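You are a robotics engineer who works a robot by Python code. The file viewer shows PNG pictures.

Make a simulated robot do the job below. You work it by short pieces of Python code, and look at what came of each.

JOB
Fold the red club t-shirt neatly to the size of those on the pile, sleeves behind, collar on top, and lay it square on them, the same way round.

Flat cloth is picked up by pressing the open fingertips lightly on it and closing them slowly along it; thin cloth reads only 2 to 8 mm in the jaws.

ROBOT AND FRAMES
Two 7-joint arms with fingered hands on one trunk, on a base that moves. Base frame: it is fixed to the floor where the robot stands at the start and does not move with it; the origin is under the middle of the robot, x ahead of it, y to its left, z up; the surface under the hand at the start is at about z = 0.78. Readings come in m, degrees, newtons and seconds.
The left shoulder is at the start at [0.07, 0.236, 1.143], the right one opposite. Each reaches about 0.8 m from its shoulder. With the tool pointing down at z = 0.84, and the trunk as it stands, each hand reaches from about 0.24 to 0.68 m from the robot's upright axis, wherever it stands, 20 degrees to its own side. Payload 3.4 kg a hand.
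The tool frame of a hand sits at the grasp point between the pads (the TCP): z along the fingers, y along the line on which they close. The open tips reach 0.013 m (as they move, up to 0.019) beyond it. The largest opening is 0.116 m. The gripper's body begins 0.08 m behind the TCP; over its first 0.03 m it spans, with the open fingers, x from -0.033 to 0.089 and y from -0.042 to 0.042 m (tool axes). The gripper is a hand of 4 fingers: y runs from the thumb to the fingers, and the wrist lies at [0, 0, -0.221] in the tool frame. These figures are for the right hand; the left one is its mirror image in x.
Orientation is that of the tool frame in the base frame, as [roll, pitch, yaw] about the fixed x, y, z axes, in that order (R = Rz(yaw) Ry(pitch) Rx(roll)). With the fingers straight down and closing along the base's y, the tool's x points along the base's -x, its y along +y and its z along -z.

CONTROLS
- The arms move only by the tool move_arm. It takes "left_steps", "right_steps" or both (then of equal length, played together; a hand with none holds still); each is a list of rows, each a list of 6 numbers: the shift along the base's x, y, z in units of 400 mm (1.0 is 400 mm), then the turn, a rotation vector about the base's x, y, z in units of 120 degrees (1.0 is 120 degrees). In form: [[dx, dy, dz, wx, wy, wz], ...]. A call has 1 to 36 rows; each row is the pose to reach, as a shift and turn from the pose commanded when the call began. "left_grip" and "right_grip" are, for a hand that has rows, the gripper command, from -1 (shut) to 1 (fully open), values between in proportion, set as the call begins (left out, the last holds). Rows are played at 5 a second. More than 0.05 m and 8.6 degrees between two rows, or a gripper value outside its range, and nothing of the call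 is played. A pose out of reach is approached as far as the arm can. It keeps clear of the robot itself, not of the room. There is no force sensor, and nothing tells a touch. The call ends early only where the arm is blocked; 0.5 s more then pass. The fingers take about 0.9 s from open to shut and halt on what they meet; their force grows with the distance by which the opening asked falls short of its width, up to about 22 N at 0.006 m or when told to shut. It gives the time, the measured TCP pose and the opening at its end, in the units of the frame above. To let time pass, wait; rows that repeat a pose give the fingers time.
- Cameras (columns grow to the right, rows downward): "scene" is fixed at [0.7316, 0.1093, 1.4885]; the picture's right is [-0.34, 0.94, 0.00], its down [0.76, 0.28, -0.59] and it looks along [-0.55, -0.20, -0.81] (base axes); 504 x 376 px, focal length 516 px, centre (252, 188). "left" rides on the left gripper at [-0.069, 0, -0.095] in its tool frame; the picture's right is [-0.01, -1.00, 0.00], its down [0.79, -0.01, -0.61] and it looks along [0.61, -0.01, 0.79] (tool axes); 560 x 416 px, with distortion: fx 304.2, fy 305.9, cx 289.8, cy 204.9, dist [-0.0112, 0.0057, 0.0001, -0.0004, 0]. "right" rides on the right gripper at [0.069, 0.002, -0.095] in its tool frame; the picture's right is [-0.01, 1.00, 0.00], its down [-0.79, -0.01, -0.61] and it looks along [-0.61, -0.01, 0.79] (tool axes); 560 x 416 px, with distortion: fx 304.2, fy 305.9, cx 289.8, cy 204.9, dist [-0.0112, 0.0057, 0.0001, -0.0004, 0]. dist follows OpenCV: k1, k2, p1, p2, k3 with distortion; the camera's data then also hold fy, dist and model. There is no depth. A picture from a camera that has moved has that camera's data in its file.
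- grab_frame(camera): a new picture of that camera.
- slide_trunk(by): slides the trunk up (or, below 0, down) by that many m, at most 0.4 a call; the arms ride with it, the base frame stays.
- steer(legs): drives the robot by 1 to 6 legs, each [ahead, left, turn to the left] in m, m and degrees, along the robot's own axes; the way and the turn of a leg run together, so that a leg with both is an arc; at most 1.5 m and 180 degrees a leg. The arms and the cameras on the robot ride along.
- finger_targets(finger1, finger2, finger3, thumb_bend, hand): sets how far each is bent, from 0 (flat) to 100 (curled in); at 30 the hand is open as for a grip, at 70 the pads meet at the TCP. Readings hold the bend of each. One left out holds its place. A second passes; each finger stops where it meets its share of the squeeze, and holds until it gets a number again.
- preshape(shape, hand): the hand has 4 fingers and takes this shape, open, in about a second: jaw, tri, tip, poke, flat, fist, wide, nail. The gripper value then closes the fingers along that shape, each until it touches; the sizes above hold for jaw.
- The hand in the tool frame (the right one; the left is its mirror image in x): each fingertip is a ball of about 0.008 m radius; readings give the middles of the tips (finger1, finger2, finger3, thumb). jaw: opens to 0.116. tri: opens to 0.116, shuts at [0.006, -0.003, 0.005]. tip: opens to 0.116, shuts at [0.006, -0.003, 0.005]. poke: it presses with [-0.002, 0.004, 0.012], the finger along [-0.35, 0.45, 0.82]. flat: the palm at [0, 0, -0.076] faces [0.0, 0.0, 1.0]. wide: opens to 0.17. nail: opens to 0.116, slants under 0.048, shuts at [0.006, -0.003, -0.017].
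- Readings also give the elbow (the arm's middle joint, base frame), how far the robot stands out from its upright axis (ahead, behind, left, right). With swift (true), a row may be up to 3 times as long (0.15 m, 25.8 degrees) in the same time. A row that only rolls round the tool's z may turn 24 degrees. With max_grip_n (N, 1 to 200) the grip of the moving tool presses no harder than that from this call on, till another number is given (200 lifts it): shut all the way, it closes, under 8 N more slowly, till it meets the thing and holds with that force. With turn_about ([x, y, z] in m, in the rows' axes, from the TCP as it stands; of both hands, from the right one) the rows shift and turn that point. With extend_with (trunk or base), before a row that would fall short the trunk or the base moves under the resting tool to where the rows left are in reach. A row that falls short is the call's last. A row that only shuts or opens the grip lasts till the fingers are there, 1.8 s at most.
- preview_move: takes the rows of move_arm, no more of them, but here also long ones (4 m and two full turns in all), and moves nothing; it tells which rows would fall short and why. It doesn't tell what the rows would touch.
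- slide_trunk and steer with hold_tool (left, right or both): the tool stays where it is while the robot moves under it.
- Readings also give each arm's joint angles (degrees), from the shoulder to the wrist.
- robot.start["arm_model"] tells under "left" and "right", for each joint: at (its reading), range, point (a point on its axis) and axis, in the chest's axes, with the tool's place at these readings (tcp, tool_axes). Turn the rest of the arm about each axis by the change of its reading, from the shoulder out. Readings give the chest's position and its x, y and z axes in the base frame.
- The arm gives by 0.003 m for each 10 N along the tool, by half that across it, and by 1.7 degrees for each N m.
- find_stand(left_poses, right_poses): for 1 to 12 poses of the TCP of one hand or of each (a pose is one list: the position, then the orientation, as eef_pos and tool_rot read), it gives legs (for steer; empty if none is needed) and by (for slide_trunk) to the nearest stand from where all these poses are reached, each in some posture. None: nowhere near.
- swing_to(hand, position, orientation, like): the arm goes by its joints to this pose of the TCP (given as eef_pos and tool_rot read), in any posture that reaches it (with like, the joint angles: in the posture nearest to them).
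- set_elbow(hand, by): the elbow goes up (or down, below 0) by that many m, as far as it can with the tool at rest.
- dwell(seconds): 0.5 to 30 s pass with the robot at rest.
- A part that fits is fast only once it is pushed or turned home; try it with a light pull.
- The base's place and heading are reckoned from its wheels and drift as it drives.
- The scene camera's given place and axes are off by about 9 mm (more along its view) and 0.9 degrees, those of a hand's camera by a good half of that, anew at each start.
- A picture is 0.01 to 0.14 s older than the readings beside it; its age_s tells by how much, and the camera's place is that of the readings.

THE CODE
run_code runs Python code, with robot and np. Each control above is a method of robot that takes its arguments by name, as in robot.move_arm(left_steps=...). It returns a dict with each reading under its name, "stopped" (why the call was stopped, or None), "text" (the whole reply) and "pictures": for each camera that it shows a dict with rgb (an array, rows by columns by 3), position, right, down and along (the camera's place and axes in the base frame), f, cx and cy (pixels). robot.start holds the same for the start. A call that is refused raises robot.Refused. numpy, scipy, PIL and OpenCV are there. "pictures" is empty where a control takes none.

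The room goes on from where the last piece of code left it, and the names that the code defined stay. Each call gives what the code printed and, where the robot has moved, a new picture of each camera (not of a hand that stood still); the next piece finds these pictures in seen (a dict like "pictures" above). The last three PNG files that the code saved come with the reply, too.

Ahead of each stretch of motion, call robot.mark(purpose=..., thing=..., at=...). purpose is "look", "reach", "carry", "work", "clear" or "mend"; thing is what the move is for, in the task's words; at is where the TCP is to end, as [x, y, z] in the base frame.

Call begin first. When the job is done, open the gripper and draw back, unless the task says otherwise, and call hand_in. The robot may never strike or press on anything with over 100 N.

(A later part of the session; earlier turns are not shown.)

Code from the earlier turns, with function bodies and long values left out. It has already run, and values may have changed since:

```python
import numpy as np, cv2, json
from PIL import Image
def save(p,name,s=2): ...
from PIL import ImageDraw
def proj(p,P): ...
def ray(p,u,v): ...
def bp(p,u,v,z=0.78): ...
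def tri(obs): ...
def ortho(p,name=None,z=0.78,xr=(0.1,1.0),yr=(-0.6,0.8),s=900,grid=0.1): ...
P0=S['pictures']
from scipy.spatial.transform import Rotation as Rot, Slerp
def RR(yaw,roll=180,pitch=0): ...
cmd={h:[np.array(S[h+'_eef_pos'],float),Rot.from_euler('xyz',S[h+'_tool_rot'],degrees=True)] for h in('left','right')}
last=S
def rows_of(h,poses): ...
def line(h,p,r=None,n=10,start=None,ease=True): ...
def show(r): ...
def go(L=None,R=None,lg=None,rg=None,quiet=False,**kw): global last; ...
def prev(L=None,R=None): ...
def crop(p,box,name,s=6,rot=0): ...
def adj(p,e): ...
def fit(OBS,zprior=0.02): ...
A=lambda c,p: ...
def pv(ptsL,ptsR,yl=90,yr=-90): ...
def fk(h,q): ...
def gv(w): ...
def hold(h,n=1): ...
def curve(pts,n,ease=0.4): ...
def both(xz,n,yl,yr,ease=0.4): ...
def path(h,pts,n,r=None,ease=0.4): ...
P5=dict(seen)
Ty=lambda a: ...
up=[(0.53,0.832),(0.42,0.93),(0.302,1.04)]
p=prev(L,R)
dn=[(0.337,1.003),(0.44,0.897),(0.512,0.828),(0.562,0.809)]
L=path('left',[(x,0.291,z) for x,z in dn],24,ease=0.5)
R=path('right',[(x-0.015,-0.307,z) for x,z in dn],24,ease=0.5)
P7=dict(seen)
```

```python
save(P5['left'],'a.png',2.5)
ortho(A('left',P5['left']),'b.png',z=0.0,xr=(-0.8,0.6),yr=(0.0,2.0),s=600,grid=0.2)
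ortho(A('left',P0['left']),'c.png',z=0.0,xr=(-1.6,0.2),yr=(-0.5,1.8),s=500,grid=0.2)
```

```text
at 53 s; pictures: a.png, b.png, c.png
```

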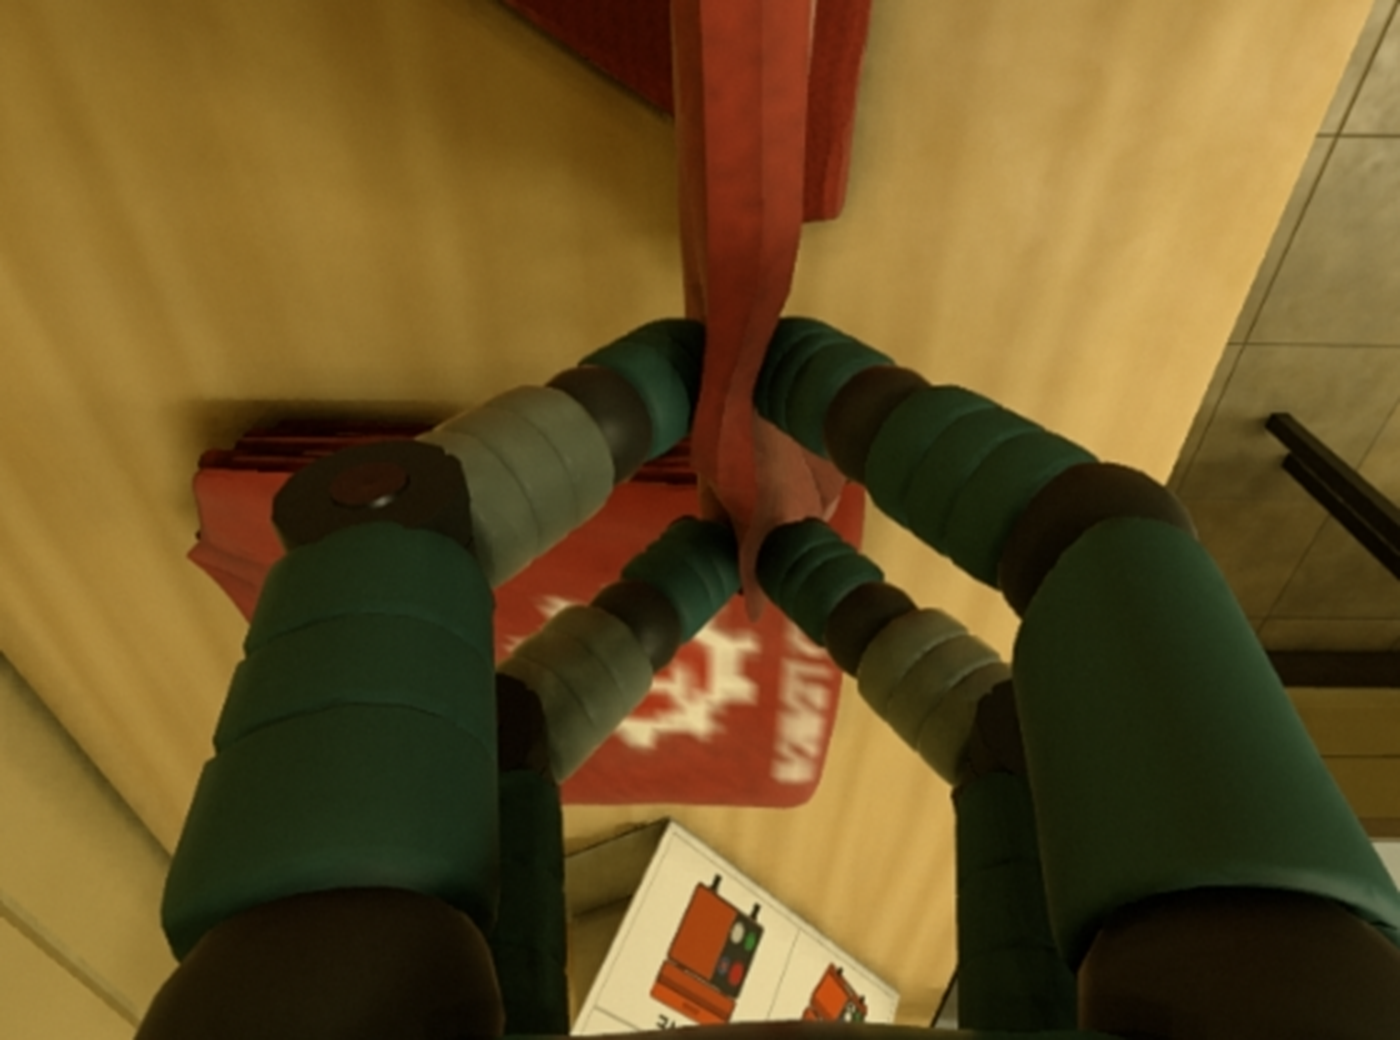

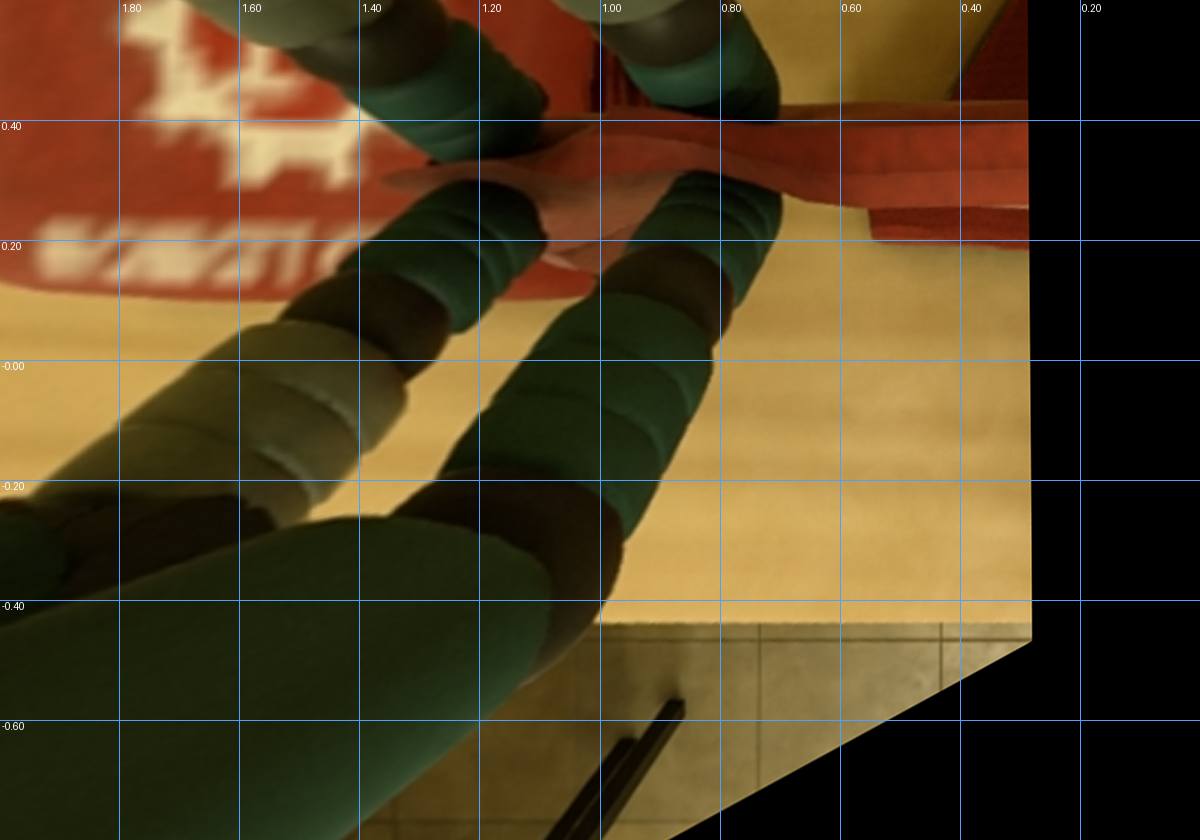

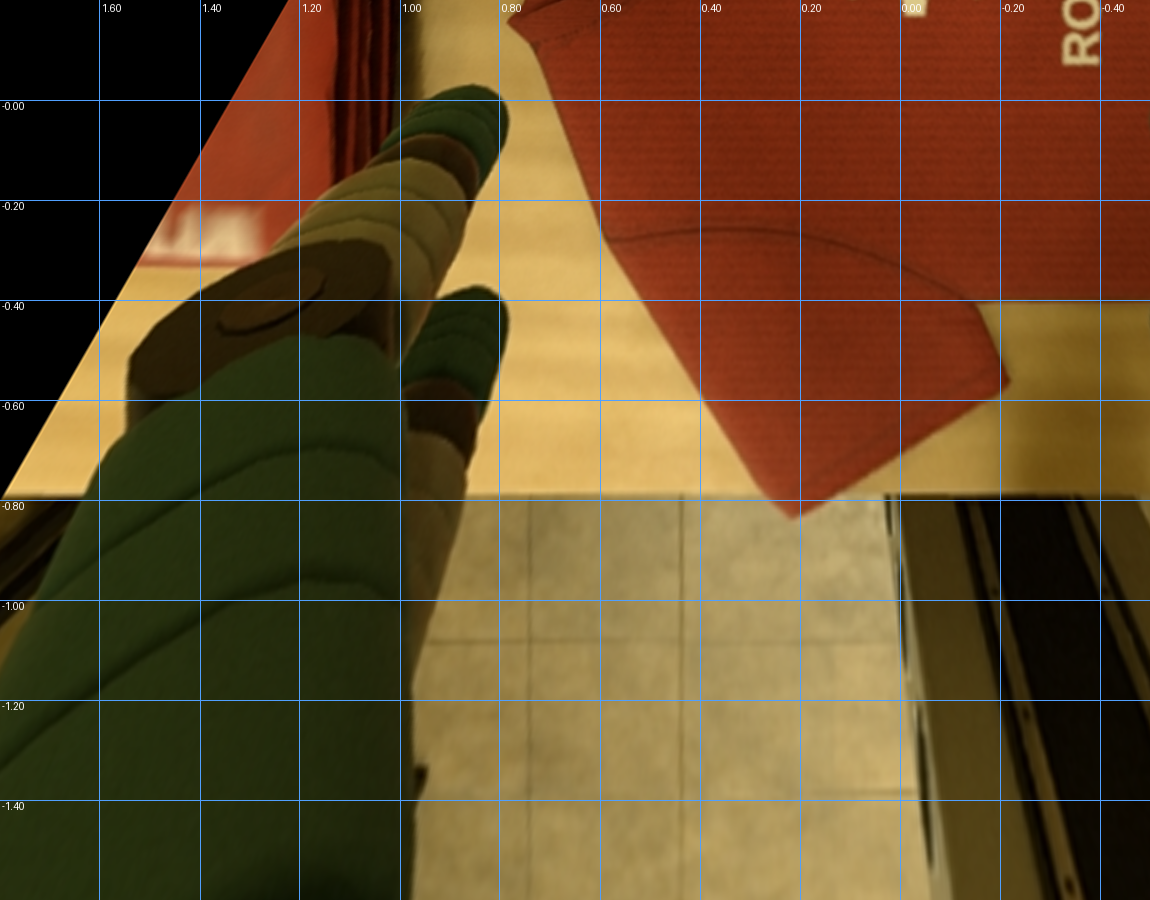

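```python
robot.mark(purpose='clear',thing='red club t-shirt, let go of the far fold',at=[0.566,0.291,0.814])
L=line('left',[0.567,0.291,0.813],n=3);R=line('right',[0.552,-0.307,0.813],n=3)
r=go(L,R,gv(0.055),gv(0.055),quiet=True)
robot.mark(purpose='reach',thing='red club t-shirt, cross fold line',at=[0.46,0.22,0.93])
L=path('left',[(0.567,0.288,0.85),(0.53,0.265,0.91),(0.46,0.22,0.93)],9,r=RR(130))
R=path('right',[(0.553,-0.304,0.85),(0.55,-0.28,0.90),(0.548,-0.22,0.93)],9,r=RR(-50))
r=go(L,R,gv(0.07),gv(0.07))
```

```text
t 56.4 stopped None
left [0.4587, 0.22, 0.9308] [179.9, -0.1, 129.7] w 0.0695 j [83.4, 54.8, -80.4, 108.2, -92.6, 95.2, -87.4] elb [0.25, 0.443, 1.128]
right [0.5469, -0.2197, 0.9306] [179.9, -0.1, -50.0] w 0.0695 j [82.7, 40.6, -77.6, 81.9, -96.8, 96.8, 0.3] elb [0.295, -0.393, 1.121]
base [-0.0028, -0.0011, -0.2] chest [0.0037, 0.0, 1.1438]
at 56 s; pictures: scene, right, left
```

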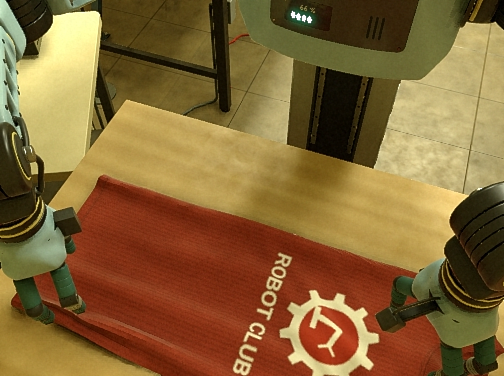

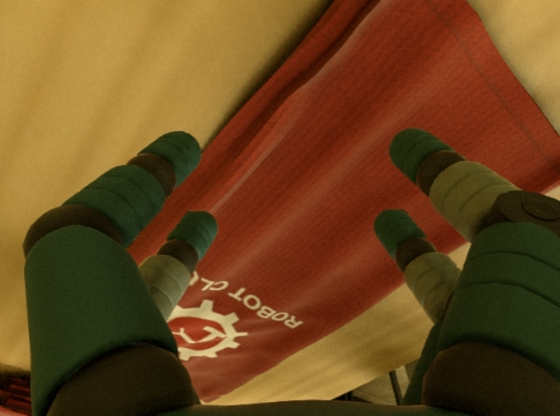

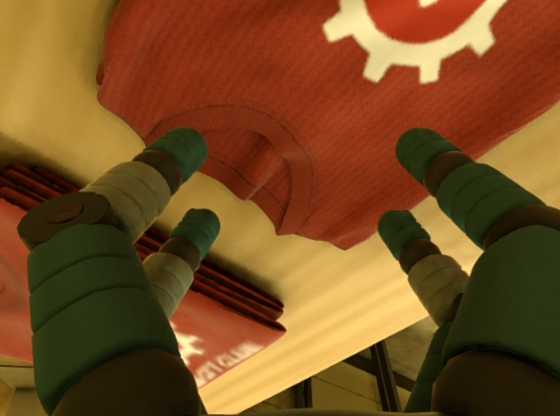

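```python
P8=dict(seen)
ortho(A('scene',P8['scene']),'a.png',z=0.79,xr=(0.2,0.7),yr=(-0.42,0.42),s=1600,grid=0.05)
ortho(A('right',P8['right']),'b.png',z=0.79,xr=(0.2,0.7),yr=(-0.42,0.42),s=1600,grid=0.05)
ortho(A('left',P8['left']),'c.png',z=0.79,xr=(0.2,0.7),yr=(-0.1,0.6),s=1600,grid=0.05)
```

```text
at 56 s; pictures: a.png, b.png, c.png
```

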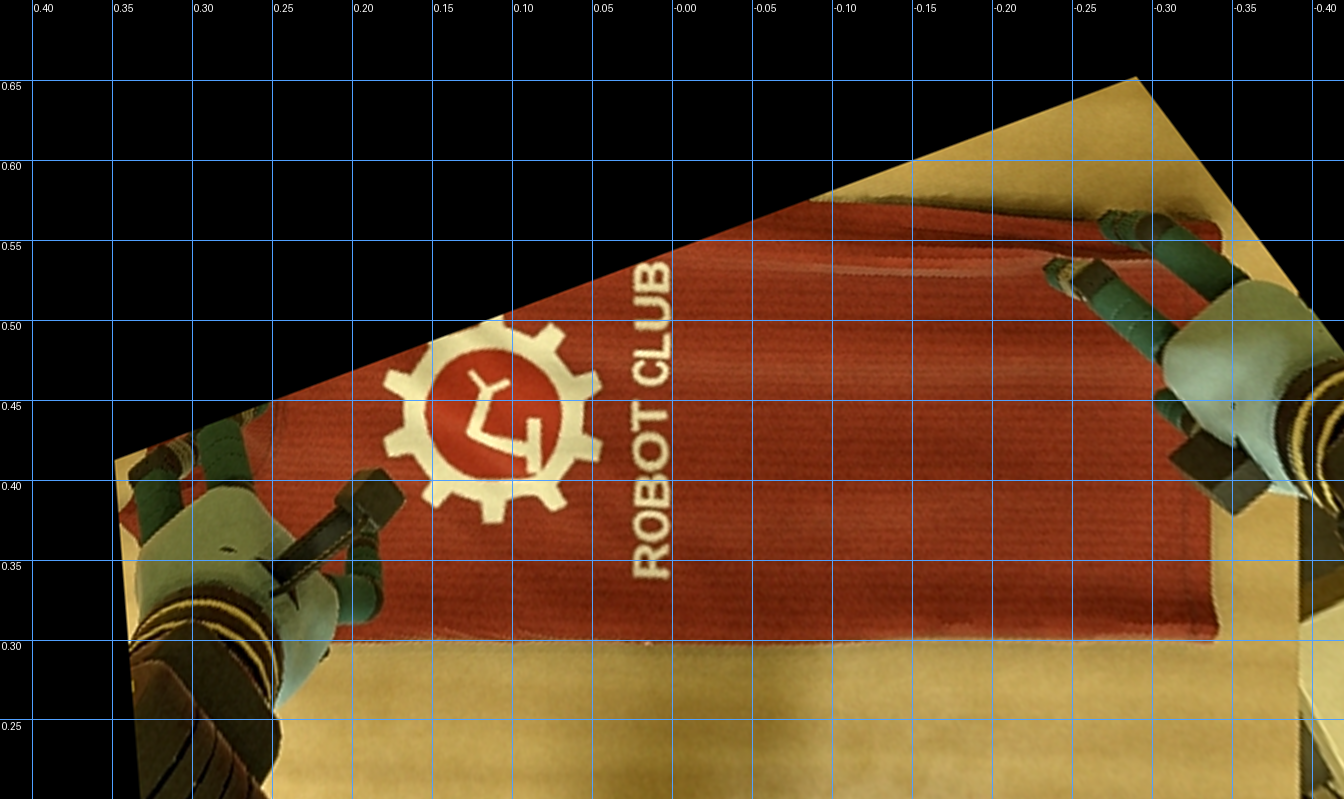

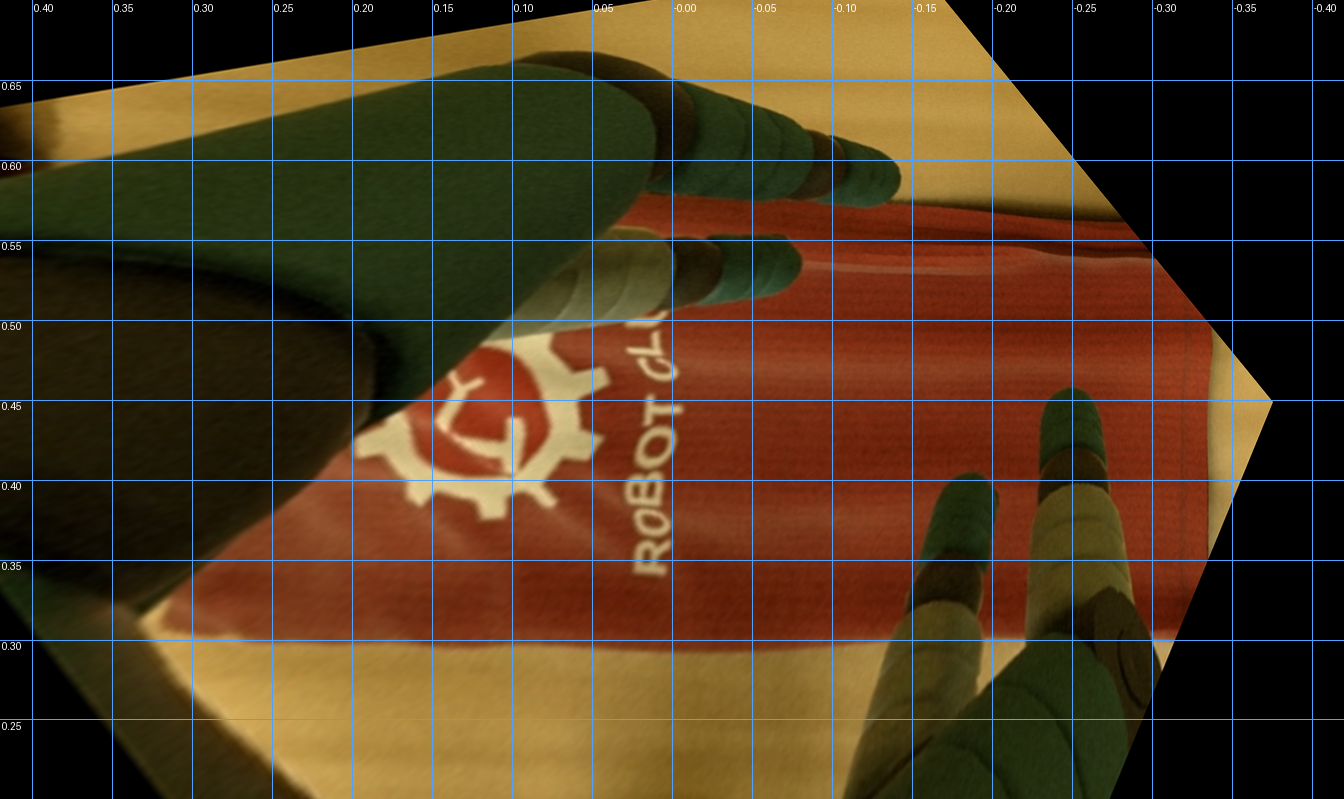

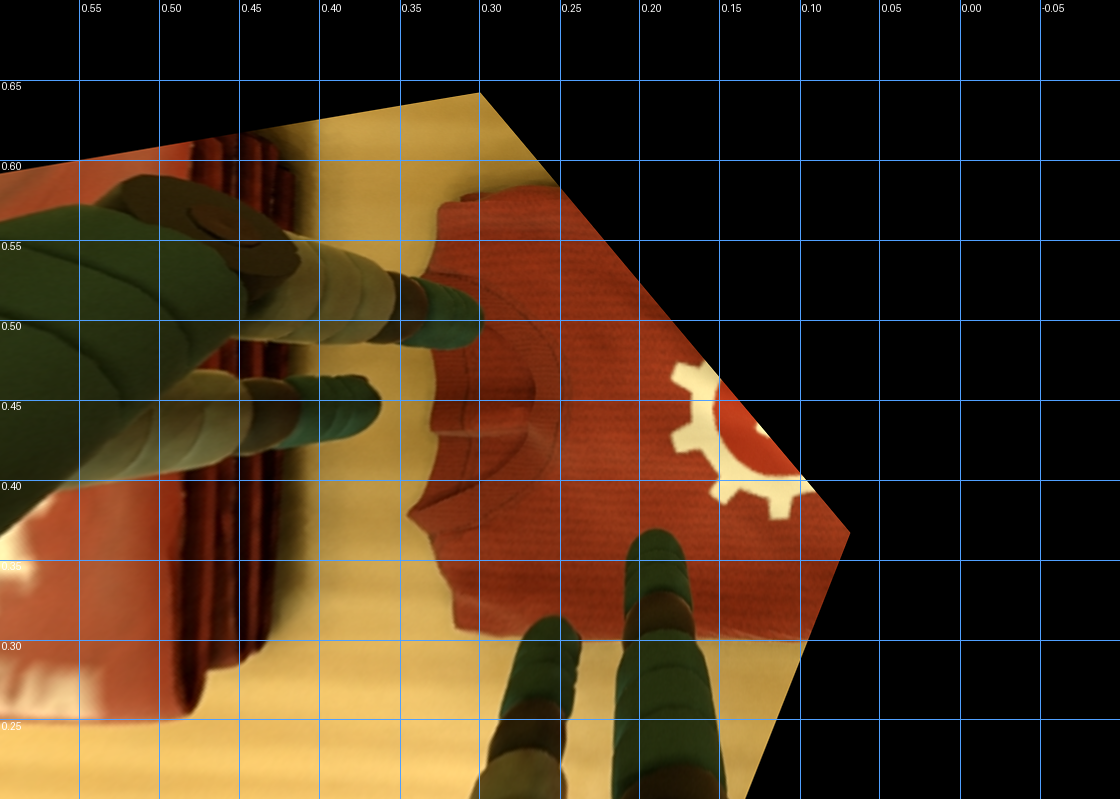

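```python
yf=-0.008
def path2(h,pts,n,r,frac=0.7,ease=0.5):
    p0,r0=cmd[h]; c=curve([p0]+list(pts),n,ease)
    sl=Slerp([0,1],Rot.concatenate([r0,r])); t=np.minimum(np.arange(1,n+1)/(n*frac),1); t=0.6*t+0.4*(3*t*t-2*t**3)
    return [(p,sl(min(tt,1))) for p,tt in zip(c,t)]
L=path2('left',[(0.375,0.08,0.90),(0.343,0.003,0.85),(0.341,yf,0.815),(0.341,yf,0.7945)],16,RR(180),ease=0.7)
R=path2('right',[(0.542,-0.09,0.90),(0.539,-0.018,0.85),(0.539,yf,0.815),(0.539,yf,0.7945)],16,RR(0),ease=0.7)
p=prev(L,R)
if 'every row' in p['text']:
    robot.mark(purpose='reach',thing='red club t-shirt, cross fold line',at=[0.341,yf,0.7945])
    r=go(L,R); print(r['left_fingertips'],r['right_fingertips'])
```

```text
every row is in reach
left fingertips at the last pose, as now bent (base frame): [[0.359, 0.034, 0.79], [0.321, 0.035, 0.79], [0.321, -0.051, 0.79], [0.359, -0.05, 0.79]]
right fingertips at the last pose, as now bent (base frame): [[0.557, -0.05, 0.79], [0.519, -0.051, 0.79], [0.519, 0.035, 0.79], [0.556, 0.035, 0.79]]
t 60.2 stopped None
left [0.3392, -0.0078, 0.7971] [179.9, 0.0, 179.9] w 0.0695 j [70.7, 18.2, -95.2, 108.9, -111.1, 85.8, 2.3] elb [0.323, 0.294, 1.053]
right [0.5374, -0.008, 0.7966] [-180.0, 0.2, 0.0] w 0.0695 j [73.8, 5.0, -87.8, 57.5, -104.0, 82.0, -36.8] elb [0.3341, -0.231, 1.068]
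base [-0.0028, -0.0011, -0.2] chest [0.0023, 0.0001, 1.1439]
[[-0.0185, 0.0429, 0.0054], [0.0189, 0.0426, 0.005], [0.0196, -0.0425, 0.0052], [-0.0185, -0.0425, 0.004]] [[0.0189, 0.0427, 0.005], [-0.018, 0.0429, 0.0048], [-0.0191, -0.0436, 0.0046], [0.0176, -0.0428, 0.0049]]
at 60 s; pictures: scene, right, left
```

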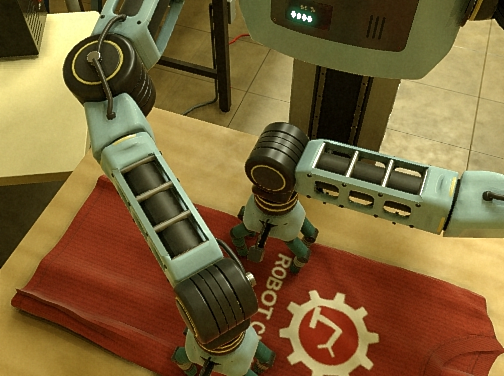

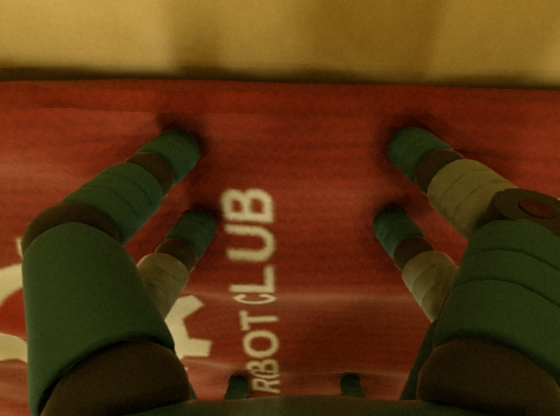

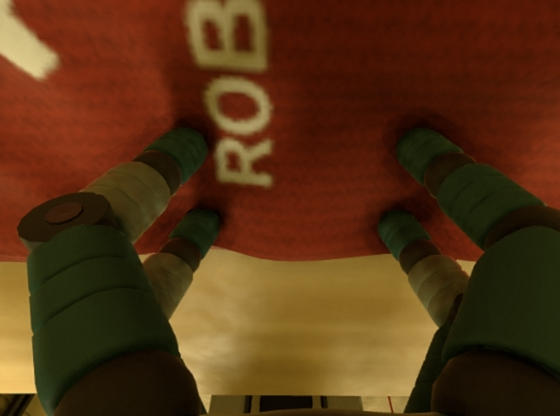

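```python
robot.mark(purpose='work',thing='red club t-shirt, pinch the cross fold line',at=[0.341,yf,0.794])
L=line('left',[0.341,yf,0.7938],n=2);R=line('right',[0.539,yf,0.7935],n=2)
r=go(L+[L[-1]]*5,R+[R[-1]]*5,-1,-1,max_grip_n=7.5)
print(r['left_fingertips'],r['right_fingertips'])
```

```text
t 62.3 stopped None
left [0.3396, -0.0083, 0.7973] [-179.8, 0.2, 179.8] w 0.0403 j [70.7, 18.3, -95.1, 109.0, -111.3, 85.5, 2.2] elb [0.323, 0.295, 1.053]
right [0.5373, -0.0078, 0.7956] [-179.9, 0.2, 0.0] w 0.031 j [73.7, 4.9, -87.8, 57.3, -104.0, 81.9, -36.9] elb [0.3341, -0.231, 1.068]
base [-0.0028, -0.0011, -0.2] chest [0.0021, -0.0, 1.1437]
[[-0.019, 0.0316, 0.0051], [0.0198, 0.035, 0.0032], [0.0195, -0.0352, 0.0035], [-0.0188, -0.0228, 0.005]] [[0.0187, 0.019, 0.0027], [-0.0189, 0.0187, 0.0028], [-0.0183, -0.0171, 0.0019], [0.0187, -0.0186, 0.0028]]
at 62 s; pictures: scene, right, left
```

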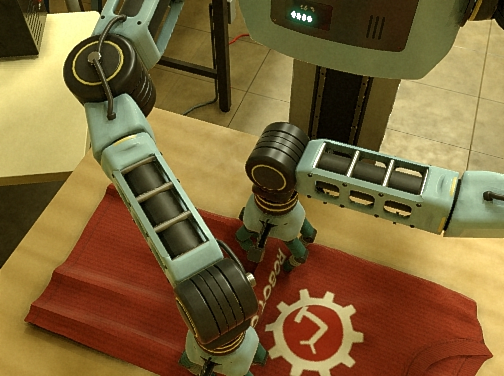

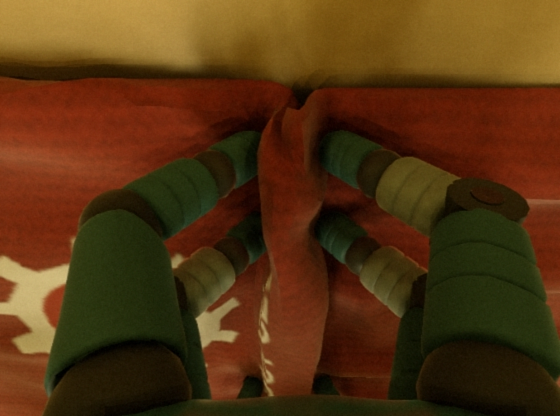

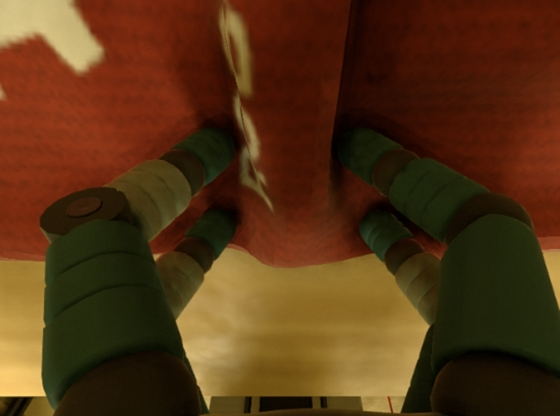

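```python
L=line('left',[0.341,yf,0.7945],n=3);R=line('right',[0.539,yf,0.7938],n=3)
r=go(L+[L[-1]]*2,R+[R[-1]]*2,-1,-1,max_grip_n=22)
print(r['left_fingertips'],r['right_fingertips'])
```

```text
t 65.5 stopped None
left [0.3399, -0.0075, 0.7968] [179.9, 0.2, 179.9] w 0.0077 j [70.7, 18.2, -95.2, 108.9, -111.3, 85.7, 2.2] elb [0.323, 0.295, 1.053]
right [0.5373, -0.0078, 0.7963] [-179.9, 0.2, 0.0] w 0.0135 j [73.8, 5.0, -87.8, 57.4, -104.0, 82.0, -36.9] elb [0.3341, -0.231, 1.068]
base [-0.0028, -0.0011, -0.2] chest [0.0022, 0.0002, 1.1437]
[[-0.0196, 0.0188, 0.0043], [0.0193, 0.0125, 0.0023], [0.0185, -0.009, -0.0002], [-0.0187, -0.0009, 0.0029]] [[0.0192, 0.0111, 0.0027], [-0.0181, 0.0119, 0.0023], [-0.0193, -0.0086, 0.0029], [0.0177, -0.0097, 0.0029]]
at 66 s; pictures: scene, right, left
```

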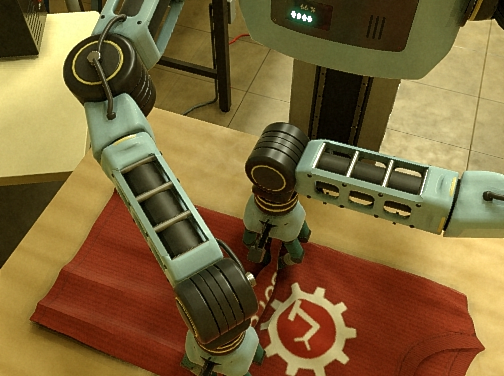

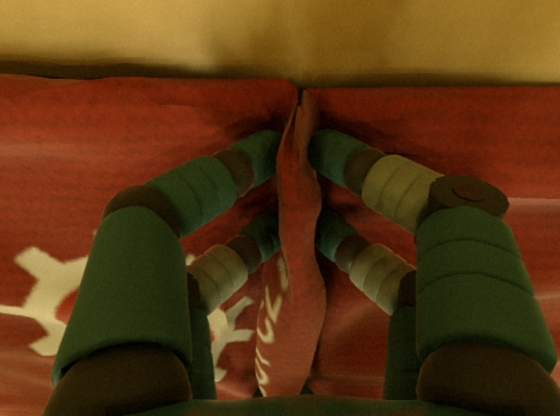

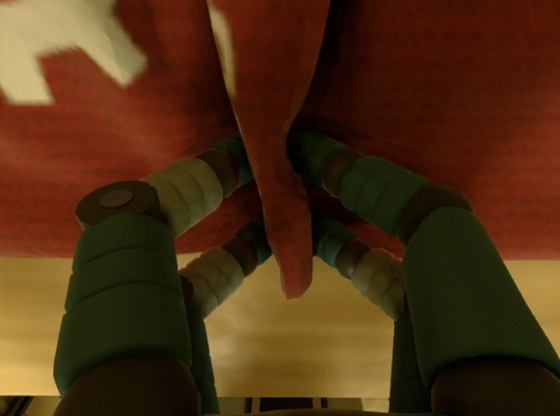

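```python
L=line('left',[0.340,yf,0.97],n=13);R=line('right',[0.540,yf,0.97],n=13)
p=prev(L,R)
if 'every row' in p['text']:
    robot.mark(purpose='work',thing='red club t-shirt, lift the cross fold',at=[0.34,yf,0.97])
    r=go(L,R); print(r['left_fingertips'],r['right_fingertips'])
```

```text
every row is in reach
left fingertips at the last pose, as now bent (base frame): [[0.358, 0.01, 0.966], [0.32, 0.004, 0.968], [0.32, -0.017, 0.97], [0.358, -0.009, 0.967]]
right fingertips at the last pose, as now bent (base frame): [[0.558, -0.02, 0.967], [0.52, -0.02, 0.968], [0.52, 0.001, 0.969], [0.557, 0.002, 0.967]]
t 68.9 stopped None
left [0.3387, -0.0079, 0.9704] [179.9, 0.0, 179.9] w 0.0075 j [89.2, 17.8, -80.3, 113.8, -87.0, 99.1, 6.1] elb [0.339, 0.293, 1.144]
right [0.5386, -0.008, 0.9706] [-179.9, 0.3, -0.1] w 0.0135 j [89.7, 7.0, -79.4, 63.5, -94.9, 99.3, -33.8] elb [0.345, -0.241, 1.147]
base [-0.0028, -0.0011, -0.2] chest [0.0037, 0.0, 1.143]
[[-0.0196, 0.0188, 0.0043], [0.0193, 0.0125, 0.0023], [0.0185, -0.009, -0.0002], [-0.0187, -0.0009, 0.0029]] [[0.0192, 0.0111, 0.0027], [-0.0181, 0.0119, 0.0023], [-0.0193, -0.0086, 0.0029], [0.0176, -0.0091, 0.0025]]
at 69 s; pictures: scene, right, left
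```

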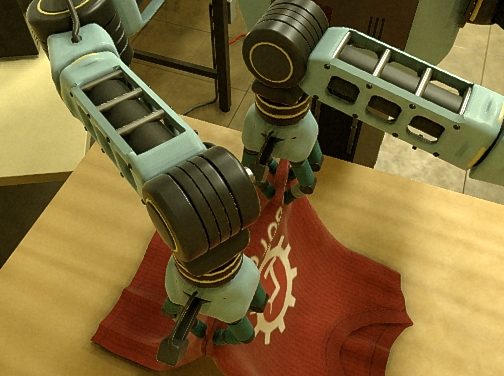

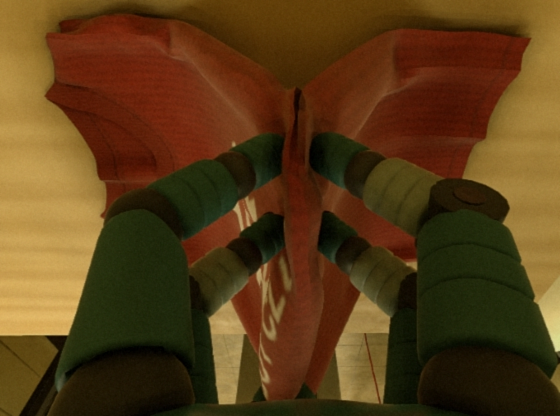

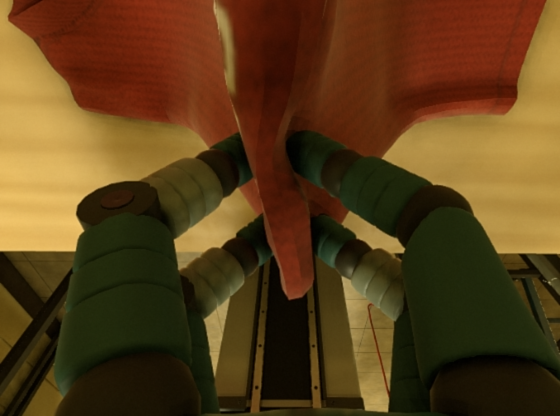

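```python
def sync(r):
    global last; last=r
    for h in('left','right'): cmd[h]=[np.array(r[h+'_eef_pos'],float),Rot.from_euler('xyz',r[h+'_tool_rot'],degrees=True)]
robot.mark(purpose='carry',thing='red club t-shirt, lift clear of the table',at=[0.34,yf,1.15])
r=robot.slide_trunk(by=0.18); show(r)
for h in cmd: cmd[h][0]=cmd[h][0]+[0,0,0.18]
```

```text
t 72.4 stopped None
left [0.3388, -0.0074, 1.15] [179.9, -0.1, 179.9] w 0.0075 j [89.2, 17.8, -80.2, 114.0, -86.9, 99.1, 6.2] elb [0.339, 0.293, 1.323]
right [0.5393, -0.0073, 1.1495] [-179.9, 0.3, -0.1] w 0.0135 j [90.0, 7.0, -80.0, 63.6, -94.4, 99.0, -33.7] elb [0.3451, -0.241, 1.328]
base [-0.0028, -0.0011, -0.2] chest [0.0047, 0.0002, 1.3223]
at 73 s; pictures: scene, right, left
```

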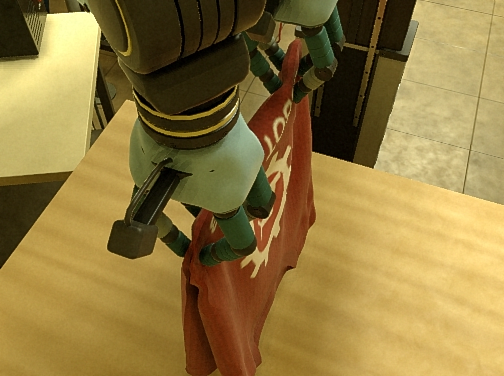

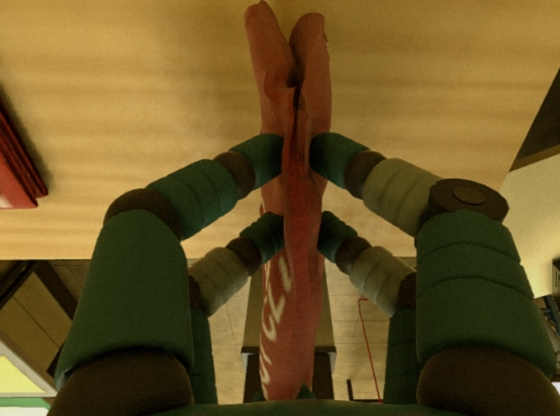

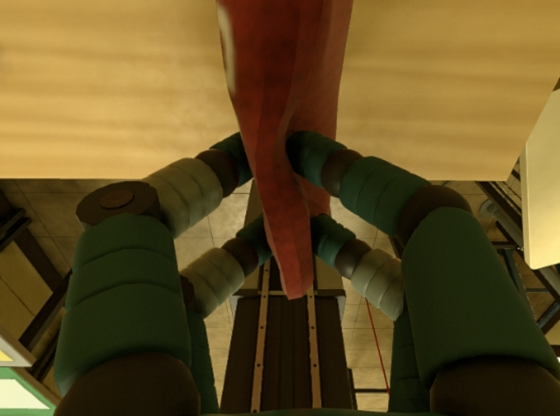

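```python
def pair(c,psi,th,d=0.1):
    Z=Rot.from_rotvec([0,0,psi],degrees=True); X=Rot.from_rotvec([th,0,0],degrees=True); c=np.array(c,float)
    return (c+Z.apply([-d,0,0]),Z*X*RR(180)),(c+Z.apply([d,0,0]),Z*X*RR(0))
n=18; t=np.arange(1,n+1)/n; t=0.4*t+0.6*(3*t*t-2*t**3)
c0=np.array([0.44,yf,1.15]); c1=np.array([0.47,0.06,1.195])
Q=[pair(c0+(c1-c0)*s,-90*s,20*s) for s in t]
L=[q[0] for q in Q];R=[q[1] for q in Q]
p=prev(L,R)
if 'every row' in p['text']:
    robot.mark(purpose='carry',thing='red club t-shirt, turn it the way of the pile',at=[0.47,0.16,1.195])
    r=go(L,R)
```

```text
every row is in reach
left fingertips at the last pose, as now bent (base frame): [[0.487, 0.141, 1.198], [0.481, 0.179, 1.198], [0.46, 0.179, 1.192], [0.469, 0.141, 1.192]]
right fingertips at the last pose, as now bent (base frame): [[0.459, -0.059, 1.189], [0.459, -0.021, 1.189], [0.478, -0.021, 1.197], [0.478, -0.058, 1.196]]
t 77.8 stopped None
left [0.4692, 0.161, 1.195] [159.9, -0.2, 90.0] w 0.0063 j [98.2, 51.3, -83.5, 120.3, -98.0, 91.4, -111.6] elb [0.261, 0.432, 1.354]
right [0.4691, -0.0393, 1.1955] [-160.1, 0.0, -89.9] w 0.0135 j [90.3, 25.7, -75.7, 108.7, -105.3, 100.5, 79.2] elb [0.329, -0.329, 1.331]
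base [-0.0028, -0.0011, -0.2] chest [0.004, 0.0006, 1.323]
at 78 s; pictures: scene, right, left
```

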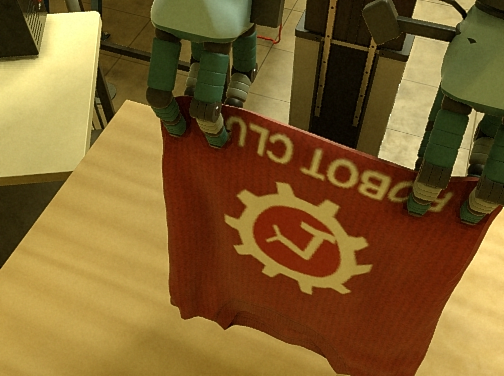

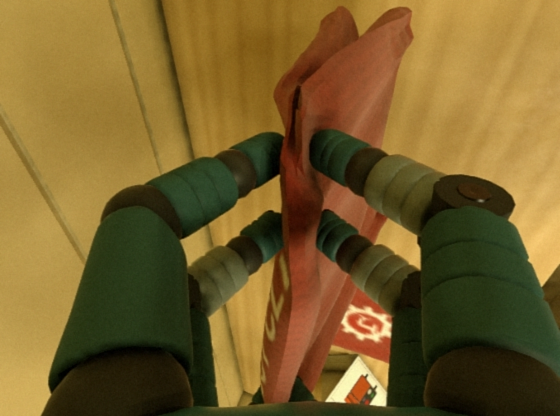

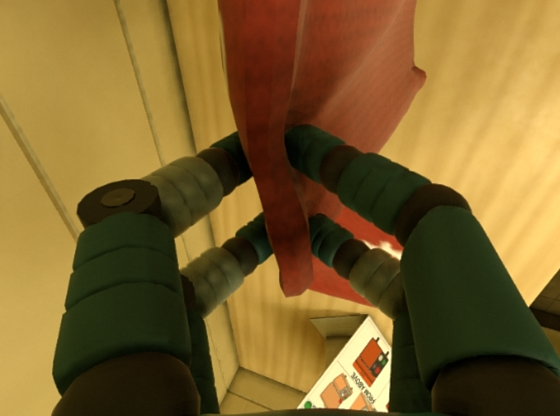

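```python
P9=dict(seen)
def front(p,x0,name,yr=(-0.2,0.32),zr=(0.78,1.28),s=1800):
    H=int((zr[1]-zr[0])*s);W=int((yr[1]-yr[0])*s)
    Z,Y=np.meshgrid(zr[1]-np.arange(H)/s,yr[0]+np.arange(W)/s,indexing='ij')
    u,v=proj(p,np.stack([np.full_like(Z,x0),Y,Z],-1))
    I=Image.fromarray(cv2.remap(np.array(p['rgb']).astype(np.uint8),u.astype(np.float32),v.astype(np.float32),cv2.INTER_CUBIC));D=ImageDraw.Draw(I)
    for z in np.arange(0.8,zr[1],0.05): D.line([(0,(zr[1]-z)*s),(W,(zr[1]-z)*s)],fill=(80,160,255));D.text((2,(zr[1]-z)*s),'%.2f'%z)
    for y in np.arange(yr[0],yr[1],0.05): D.line([((y-yr[0])*s,0),((y-yr[0])*s,H)],fill=(80,160,255));D.text(((y-yr[0])*s+2,2),'%.2f'%y)
    I.save(name)
front(A('scene',P9['scene']),0.485,'a.png'); save(P9['right'],'b.png',2.2); save(P9['left'],'c.png',2.2)
def pose6(q): return list(map(float,np.r_[q[0],q[1].as_euler('xyz',degrees=True)]))
# preview of the laying path as seen from a stand 0.06 back and 0.505 to the left
b=np.array([-0.06,0.505,0])
W=[((0.60,1.195),35),((0.675,1.185),45),((0.5,1.01),45),((0.37,0.885),45),((0.326,0.862),45),((0.28,0.862),45)]
Q=[pair(np.array([x,0.566,z])-b,-90,th) for (x,z),th in W]
_=prev([q[0] for q in Q],[q[1] for q in Q])
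```

```text
left hand would fall short: row 4, 5, 6 (row 4: joint 3, 5 at its end (1 is at the shoulder); short by 0.09 m and 0.0 degrees; another posture of the arm reaches the last pose; with extend_with the robot looks for a place from which the rows are in reach)
left fingertips at the last pose, as now bent (base frame): [[0.354, 0.142, 0.872], [0.349, 0.18, 0.87], [0.333, 0.18, 0.857], [0.34, 0.141, 0.86]]
right fingertips at the last pose, as now bent (base frame): [[0.333, -0.058, 0.853], [0.332, -0.02, 0.852], [0.347, -0.02, 0.867], [0.347, -0.057, 0.867]]
at 78 s; pictures: scene, a.png, b.png, c.png
```

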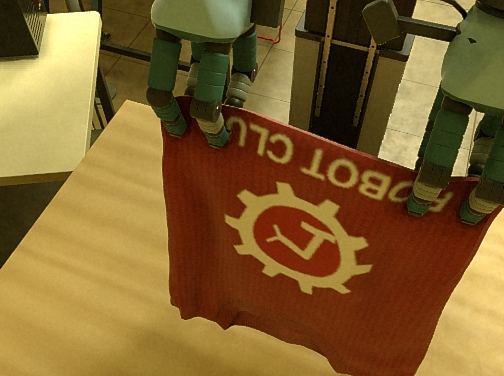

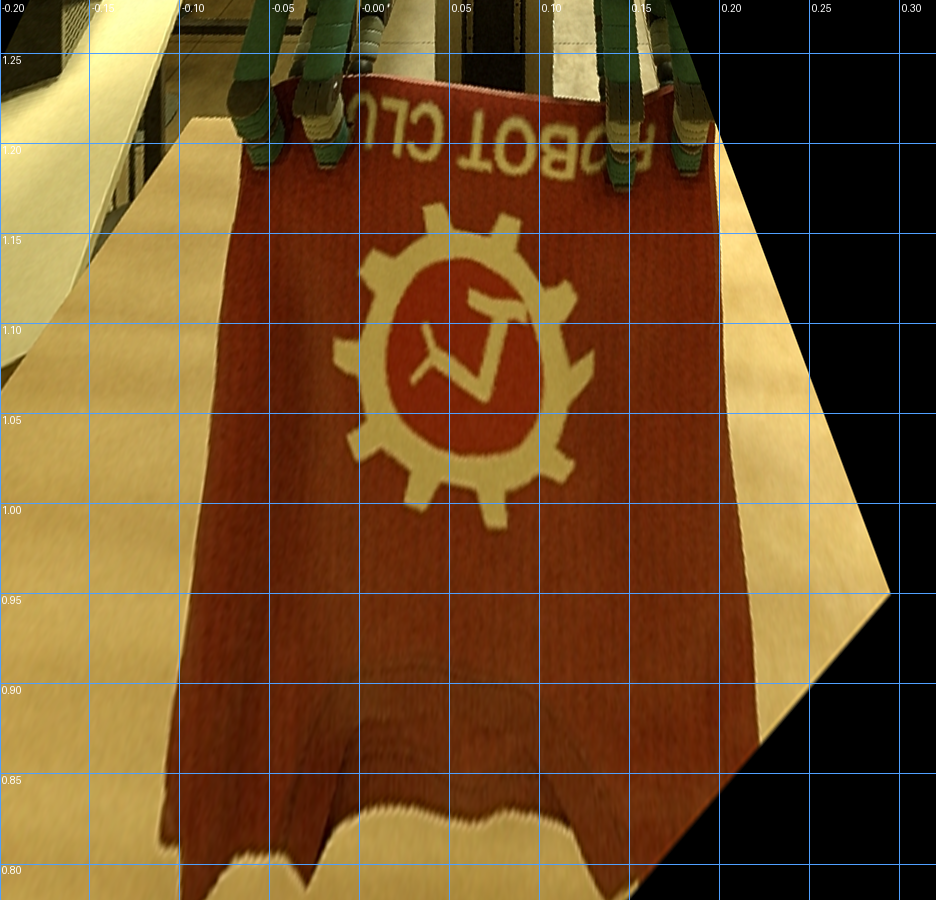

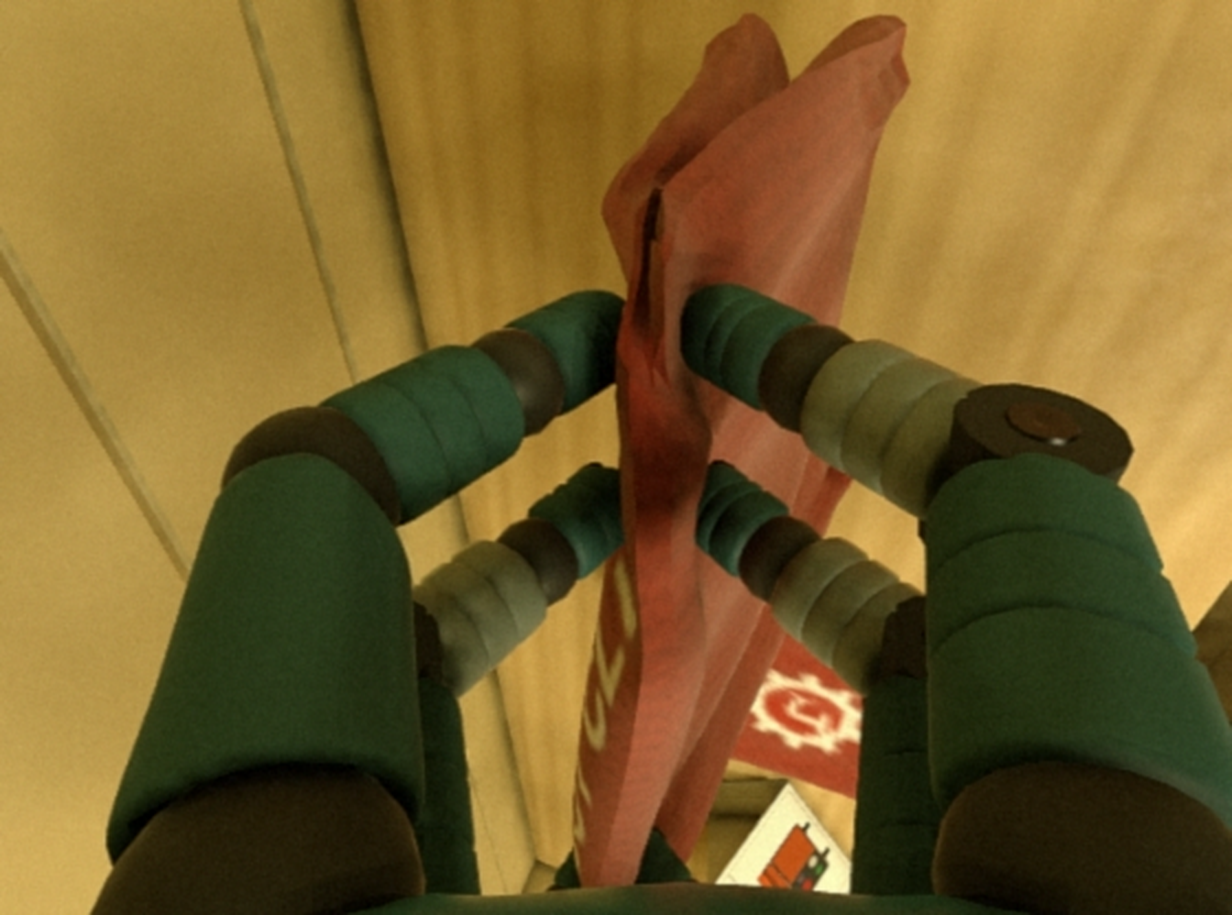

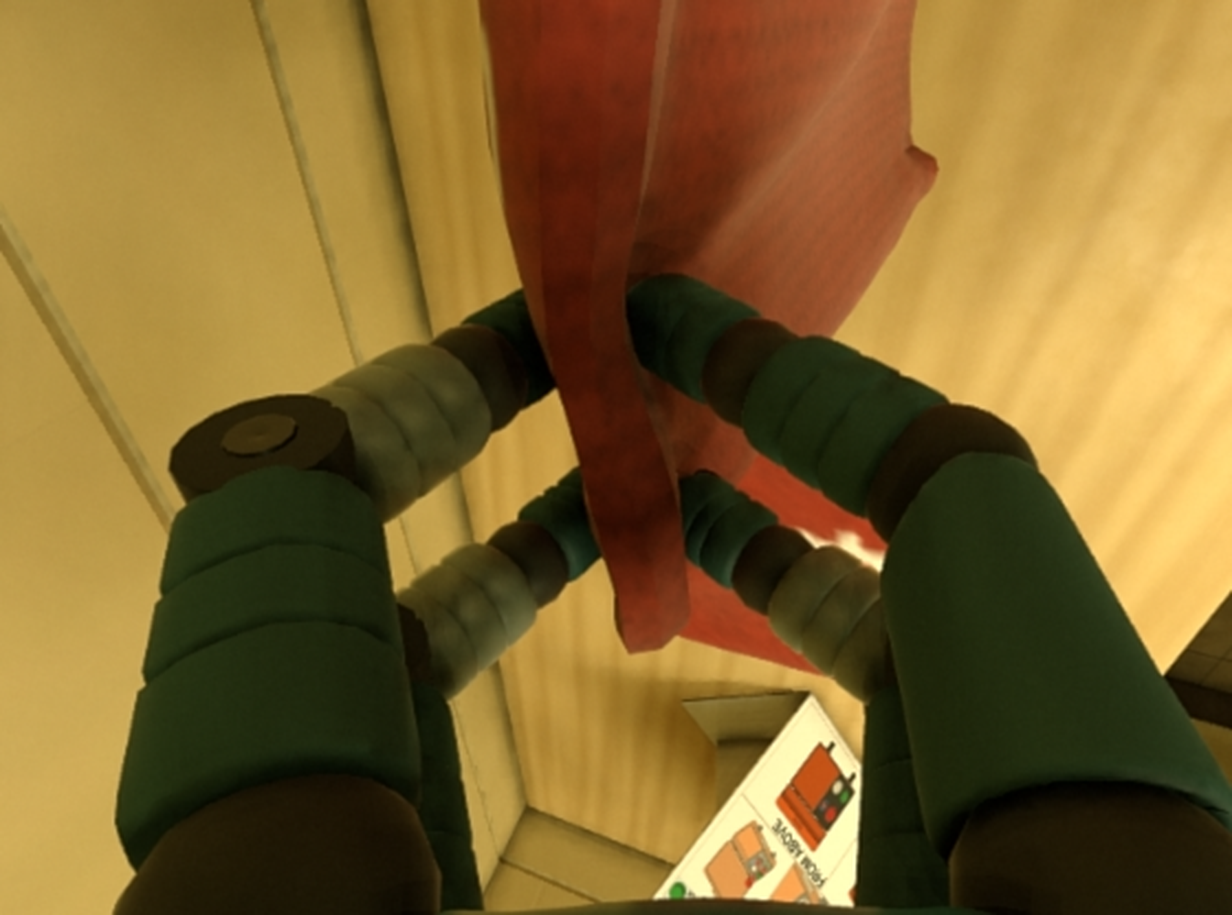

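```python
print(tri([(A('scene',P9['scene']),170,303),(A('right',P9['right']),748/2.2,14/2.2)]))
def lay(W,n,b=np.zeros(3),y=0.566,start=None,psi=-90):
    pts=np.array([start]+[(x,z,th/1000) for (x,z),th in W]); c=curve(pts,n,0.3)
    Q=[pair(np.array([x,y,z])-b,psi,th*1000) for x,z,th in c]
    return [q[0] for q in Q],[q[1] for q in Q]
for bb,the in [((-0.06,0.505,0),30),((-0.06,0.505,0),38),((-0.10,0.55,0),45),((-0.06,0.566,0),45),((-0.06,0.505,-0.08),45),((-0.06,0.55,-0.08),40)]:
    W=[((0.60,1.195),32),((0.665,1.185),40),((0.5,1.01),the),((0.37,0.885),the),((0.326,0.862),the),((0.28,0.862),the)]
    L,R=lay(W,30,np.array(bb),start=(0.41,1.195,0.02))
    r=robot.preview_move(left_steps=rows_of('left',L),right_steps=rows_of('right',R)); print(bb,the,[l for l in r['text'].split('\n') if 'fingertips' not in l])
```

```text
(array([ 0.51669908, -0.08281607,  0.9029397 ]), [array([ 0.8, -0.2]), array([-0.5, -0.9])])
(-0.06, 0.505, 0) 30 ['left hand would fall short: row 29, 30 (row 29: joint 3, 5 at its end (1 is at the shoulder); short by 0.011 m and 1.0 degrees; another posture of the arm reaches the last pose; with extend_with the robot looks for a place from which the rows are in reach)']
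(-0.06, 0.505, 0) 38 ['left hand would fall short: row 25, 26, 27, 28, 29, 30 (row 25: joint 3, 5 at its end (1 is at the shoulder); short by 0.01 m and 0.0 degrees; another posture of the arm reaches the last pose; with extend_with the robot looks for a place from which the rows are in reach)']
(-0.1, 0.55, 0) 45 ['left hand would fall short: row 26, 27, 28, 29, 30 (row 26: joint 3, 5 at its end (1 is at the shoulder); short by 0.013 m and 1.0 degrees; another posture of the arm reaches the last pose; with extend_with the robot looks for a place from which the rows are in reach)', 'right hand would fall short: row 29, 30 (row 29: joint 3, 5 at its end (1 is at the shoulder); short by 0.011 m and 1.0 degrees; another posture of the arm reaches the last pose; with extend_with the robot looks for a place from which the rows are in reach)']
(-0.06, 0.566, 0) 45 ['left hand would fall short: row 26, 27, 28, 29, 30 (row 26: joint 3, 5 at its end (1 is at the shoulder); short by 0.013 m and 1.0 degrees; another posture of the arm reaches the last pose; with extend_with the robot looks for a place from which the rows are in reach)', 'right hand would fall short: row 26, 27, 28, 29, 30 (row 26: joint 3, 5 at its end (1 is at the shoulder); short by 0.013 m and 1.0 degrees; another posture of the arm reaches the last pose; with extend_with the robot looks for a place from which the rows are in reach)']
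(-0.06, 0.505, -0.08) 45 ['left hand would fall short: row 25, 26, 27, 28, 29, 30 (row 25: joint 3, 5 at its end (1 is at the shoulder); short by 0.013 m and 0.0 degrees; another posture of the arm reaches the last pose; with extend_with the robot looks for a place from which the rows are in reach)']
(-0.06, 0.55, -0.08) 40 ['every row is in reach']
at 78 s; pictures: scene
```

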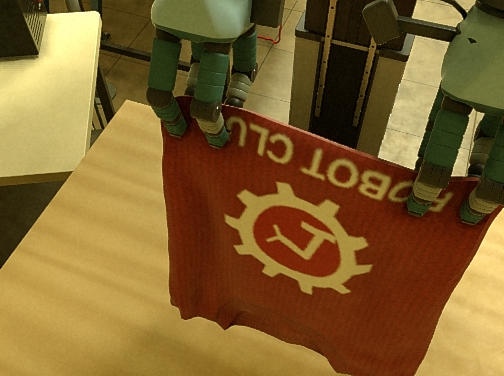

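```python
for bb,the in [((-0.08,0.52,0),33),((-0.10,0.52,0),35),((-0.12,0.53,0),38),((-0.12,0.55,0),40),((-0.10,0.505,0),30)]:
    W=[((0.58,1.19),28),((0.625,1.17),33),((0.47,1.01),the),((0.36,0.89),the),((0.326,0.862),the),((0.285,0.865),the)]
    L,R=lay(W,30,np.array(bb),y=0.566,start=(0.47+bb[0],1.195,0.02))
    r=robot.preview_move(left_steps=rows_of('left',L),right_steps=rows_of('right',R)); print(bb,the,[l[:130] for l in r['text'].split('\n') if 'fingertips' not in l])
```

```text
(-0.08, 0.52, 0) 33 ['left hand would fall short: row 30 (row 30: joint 3, 5 at its end (1 is at the shoulder); short by 0.019 m and 1.0 degrees; anothe']
(-0.1, 0.52, 0) 35 ['left hand would fall short: row 29, 30 (row 29: joint 3, 5 at its end (1 is at the shoulder); short by 0.01 m and 1.0 degrees; ano']
(-0.12, 0.53, 0) 38 ['left hand would fall short: row 29, 30 (row 29: joint 3, 5 at its end (1 is at the shoulder); short by 0.01 m and 1.0 degrees; ano']
(-0.12, 0.55, 0) 40 ['left hand would fall short: row 30 (row 30: joint 3, 5 at its end (1 is at the shoulder); short by 0.011 m and 1.0 degrees; anothe']
(-0.1, 0.505, 0) 30 ['every row is in reach']
at 78 s; pictures: scene
```

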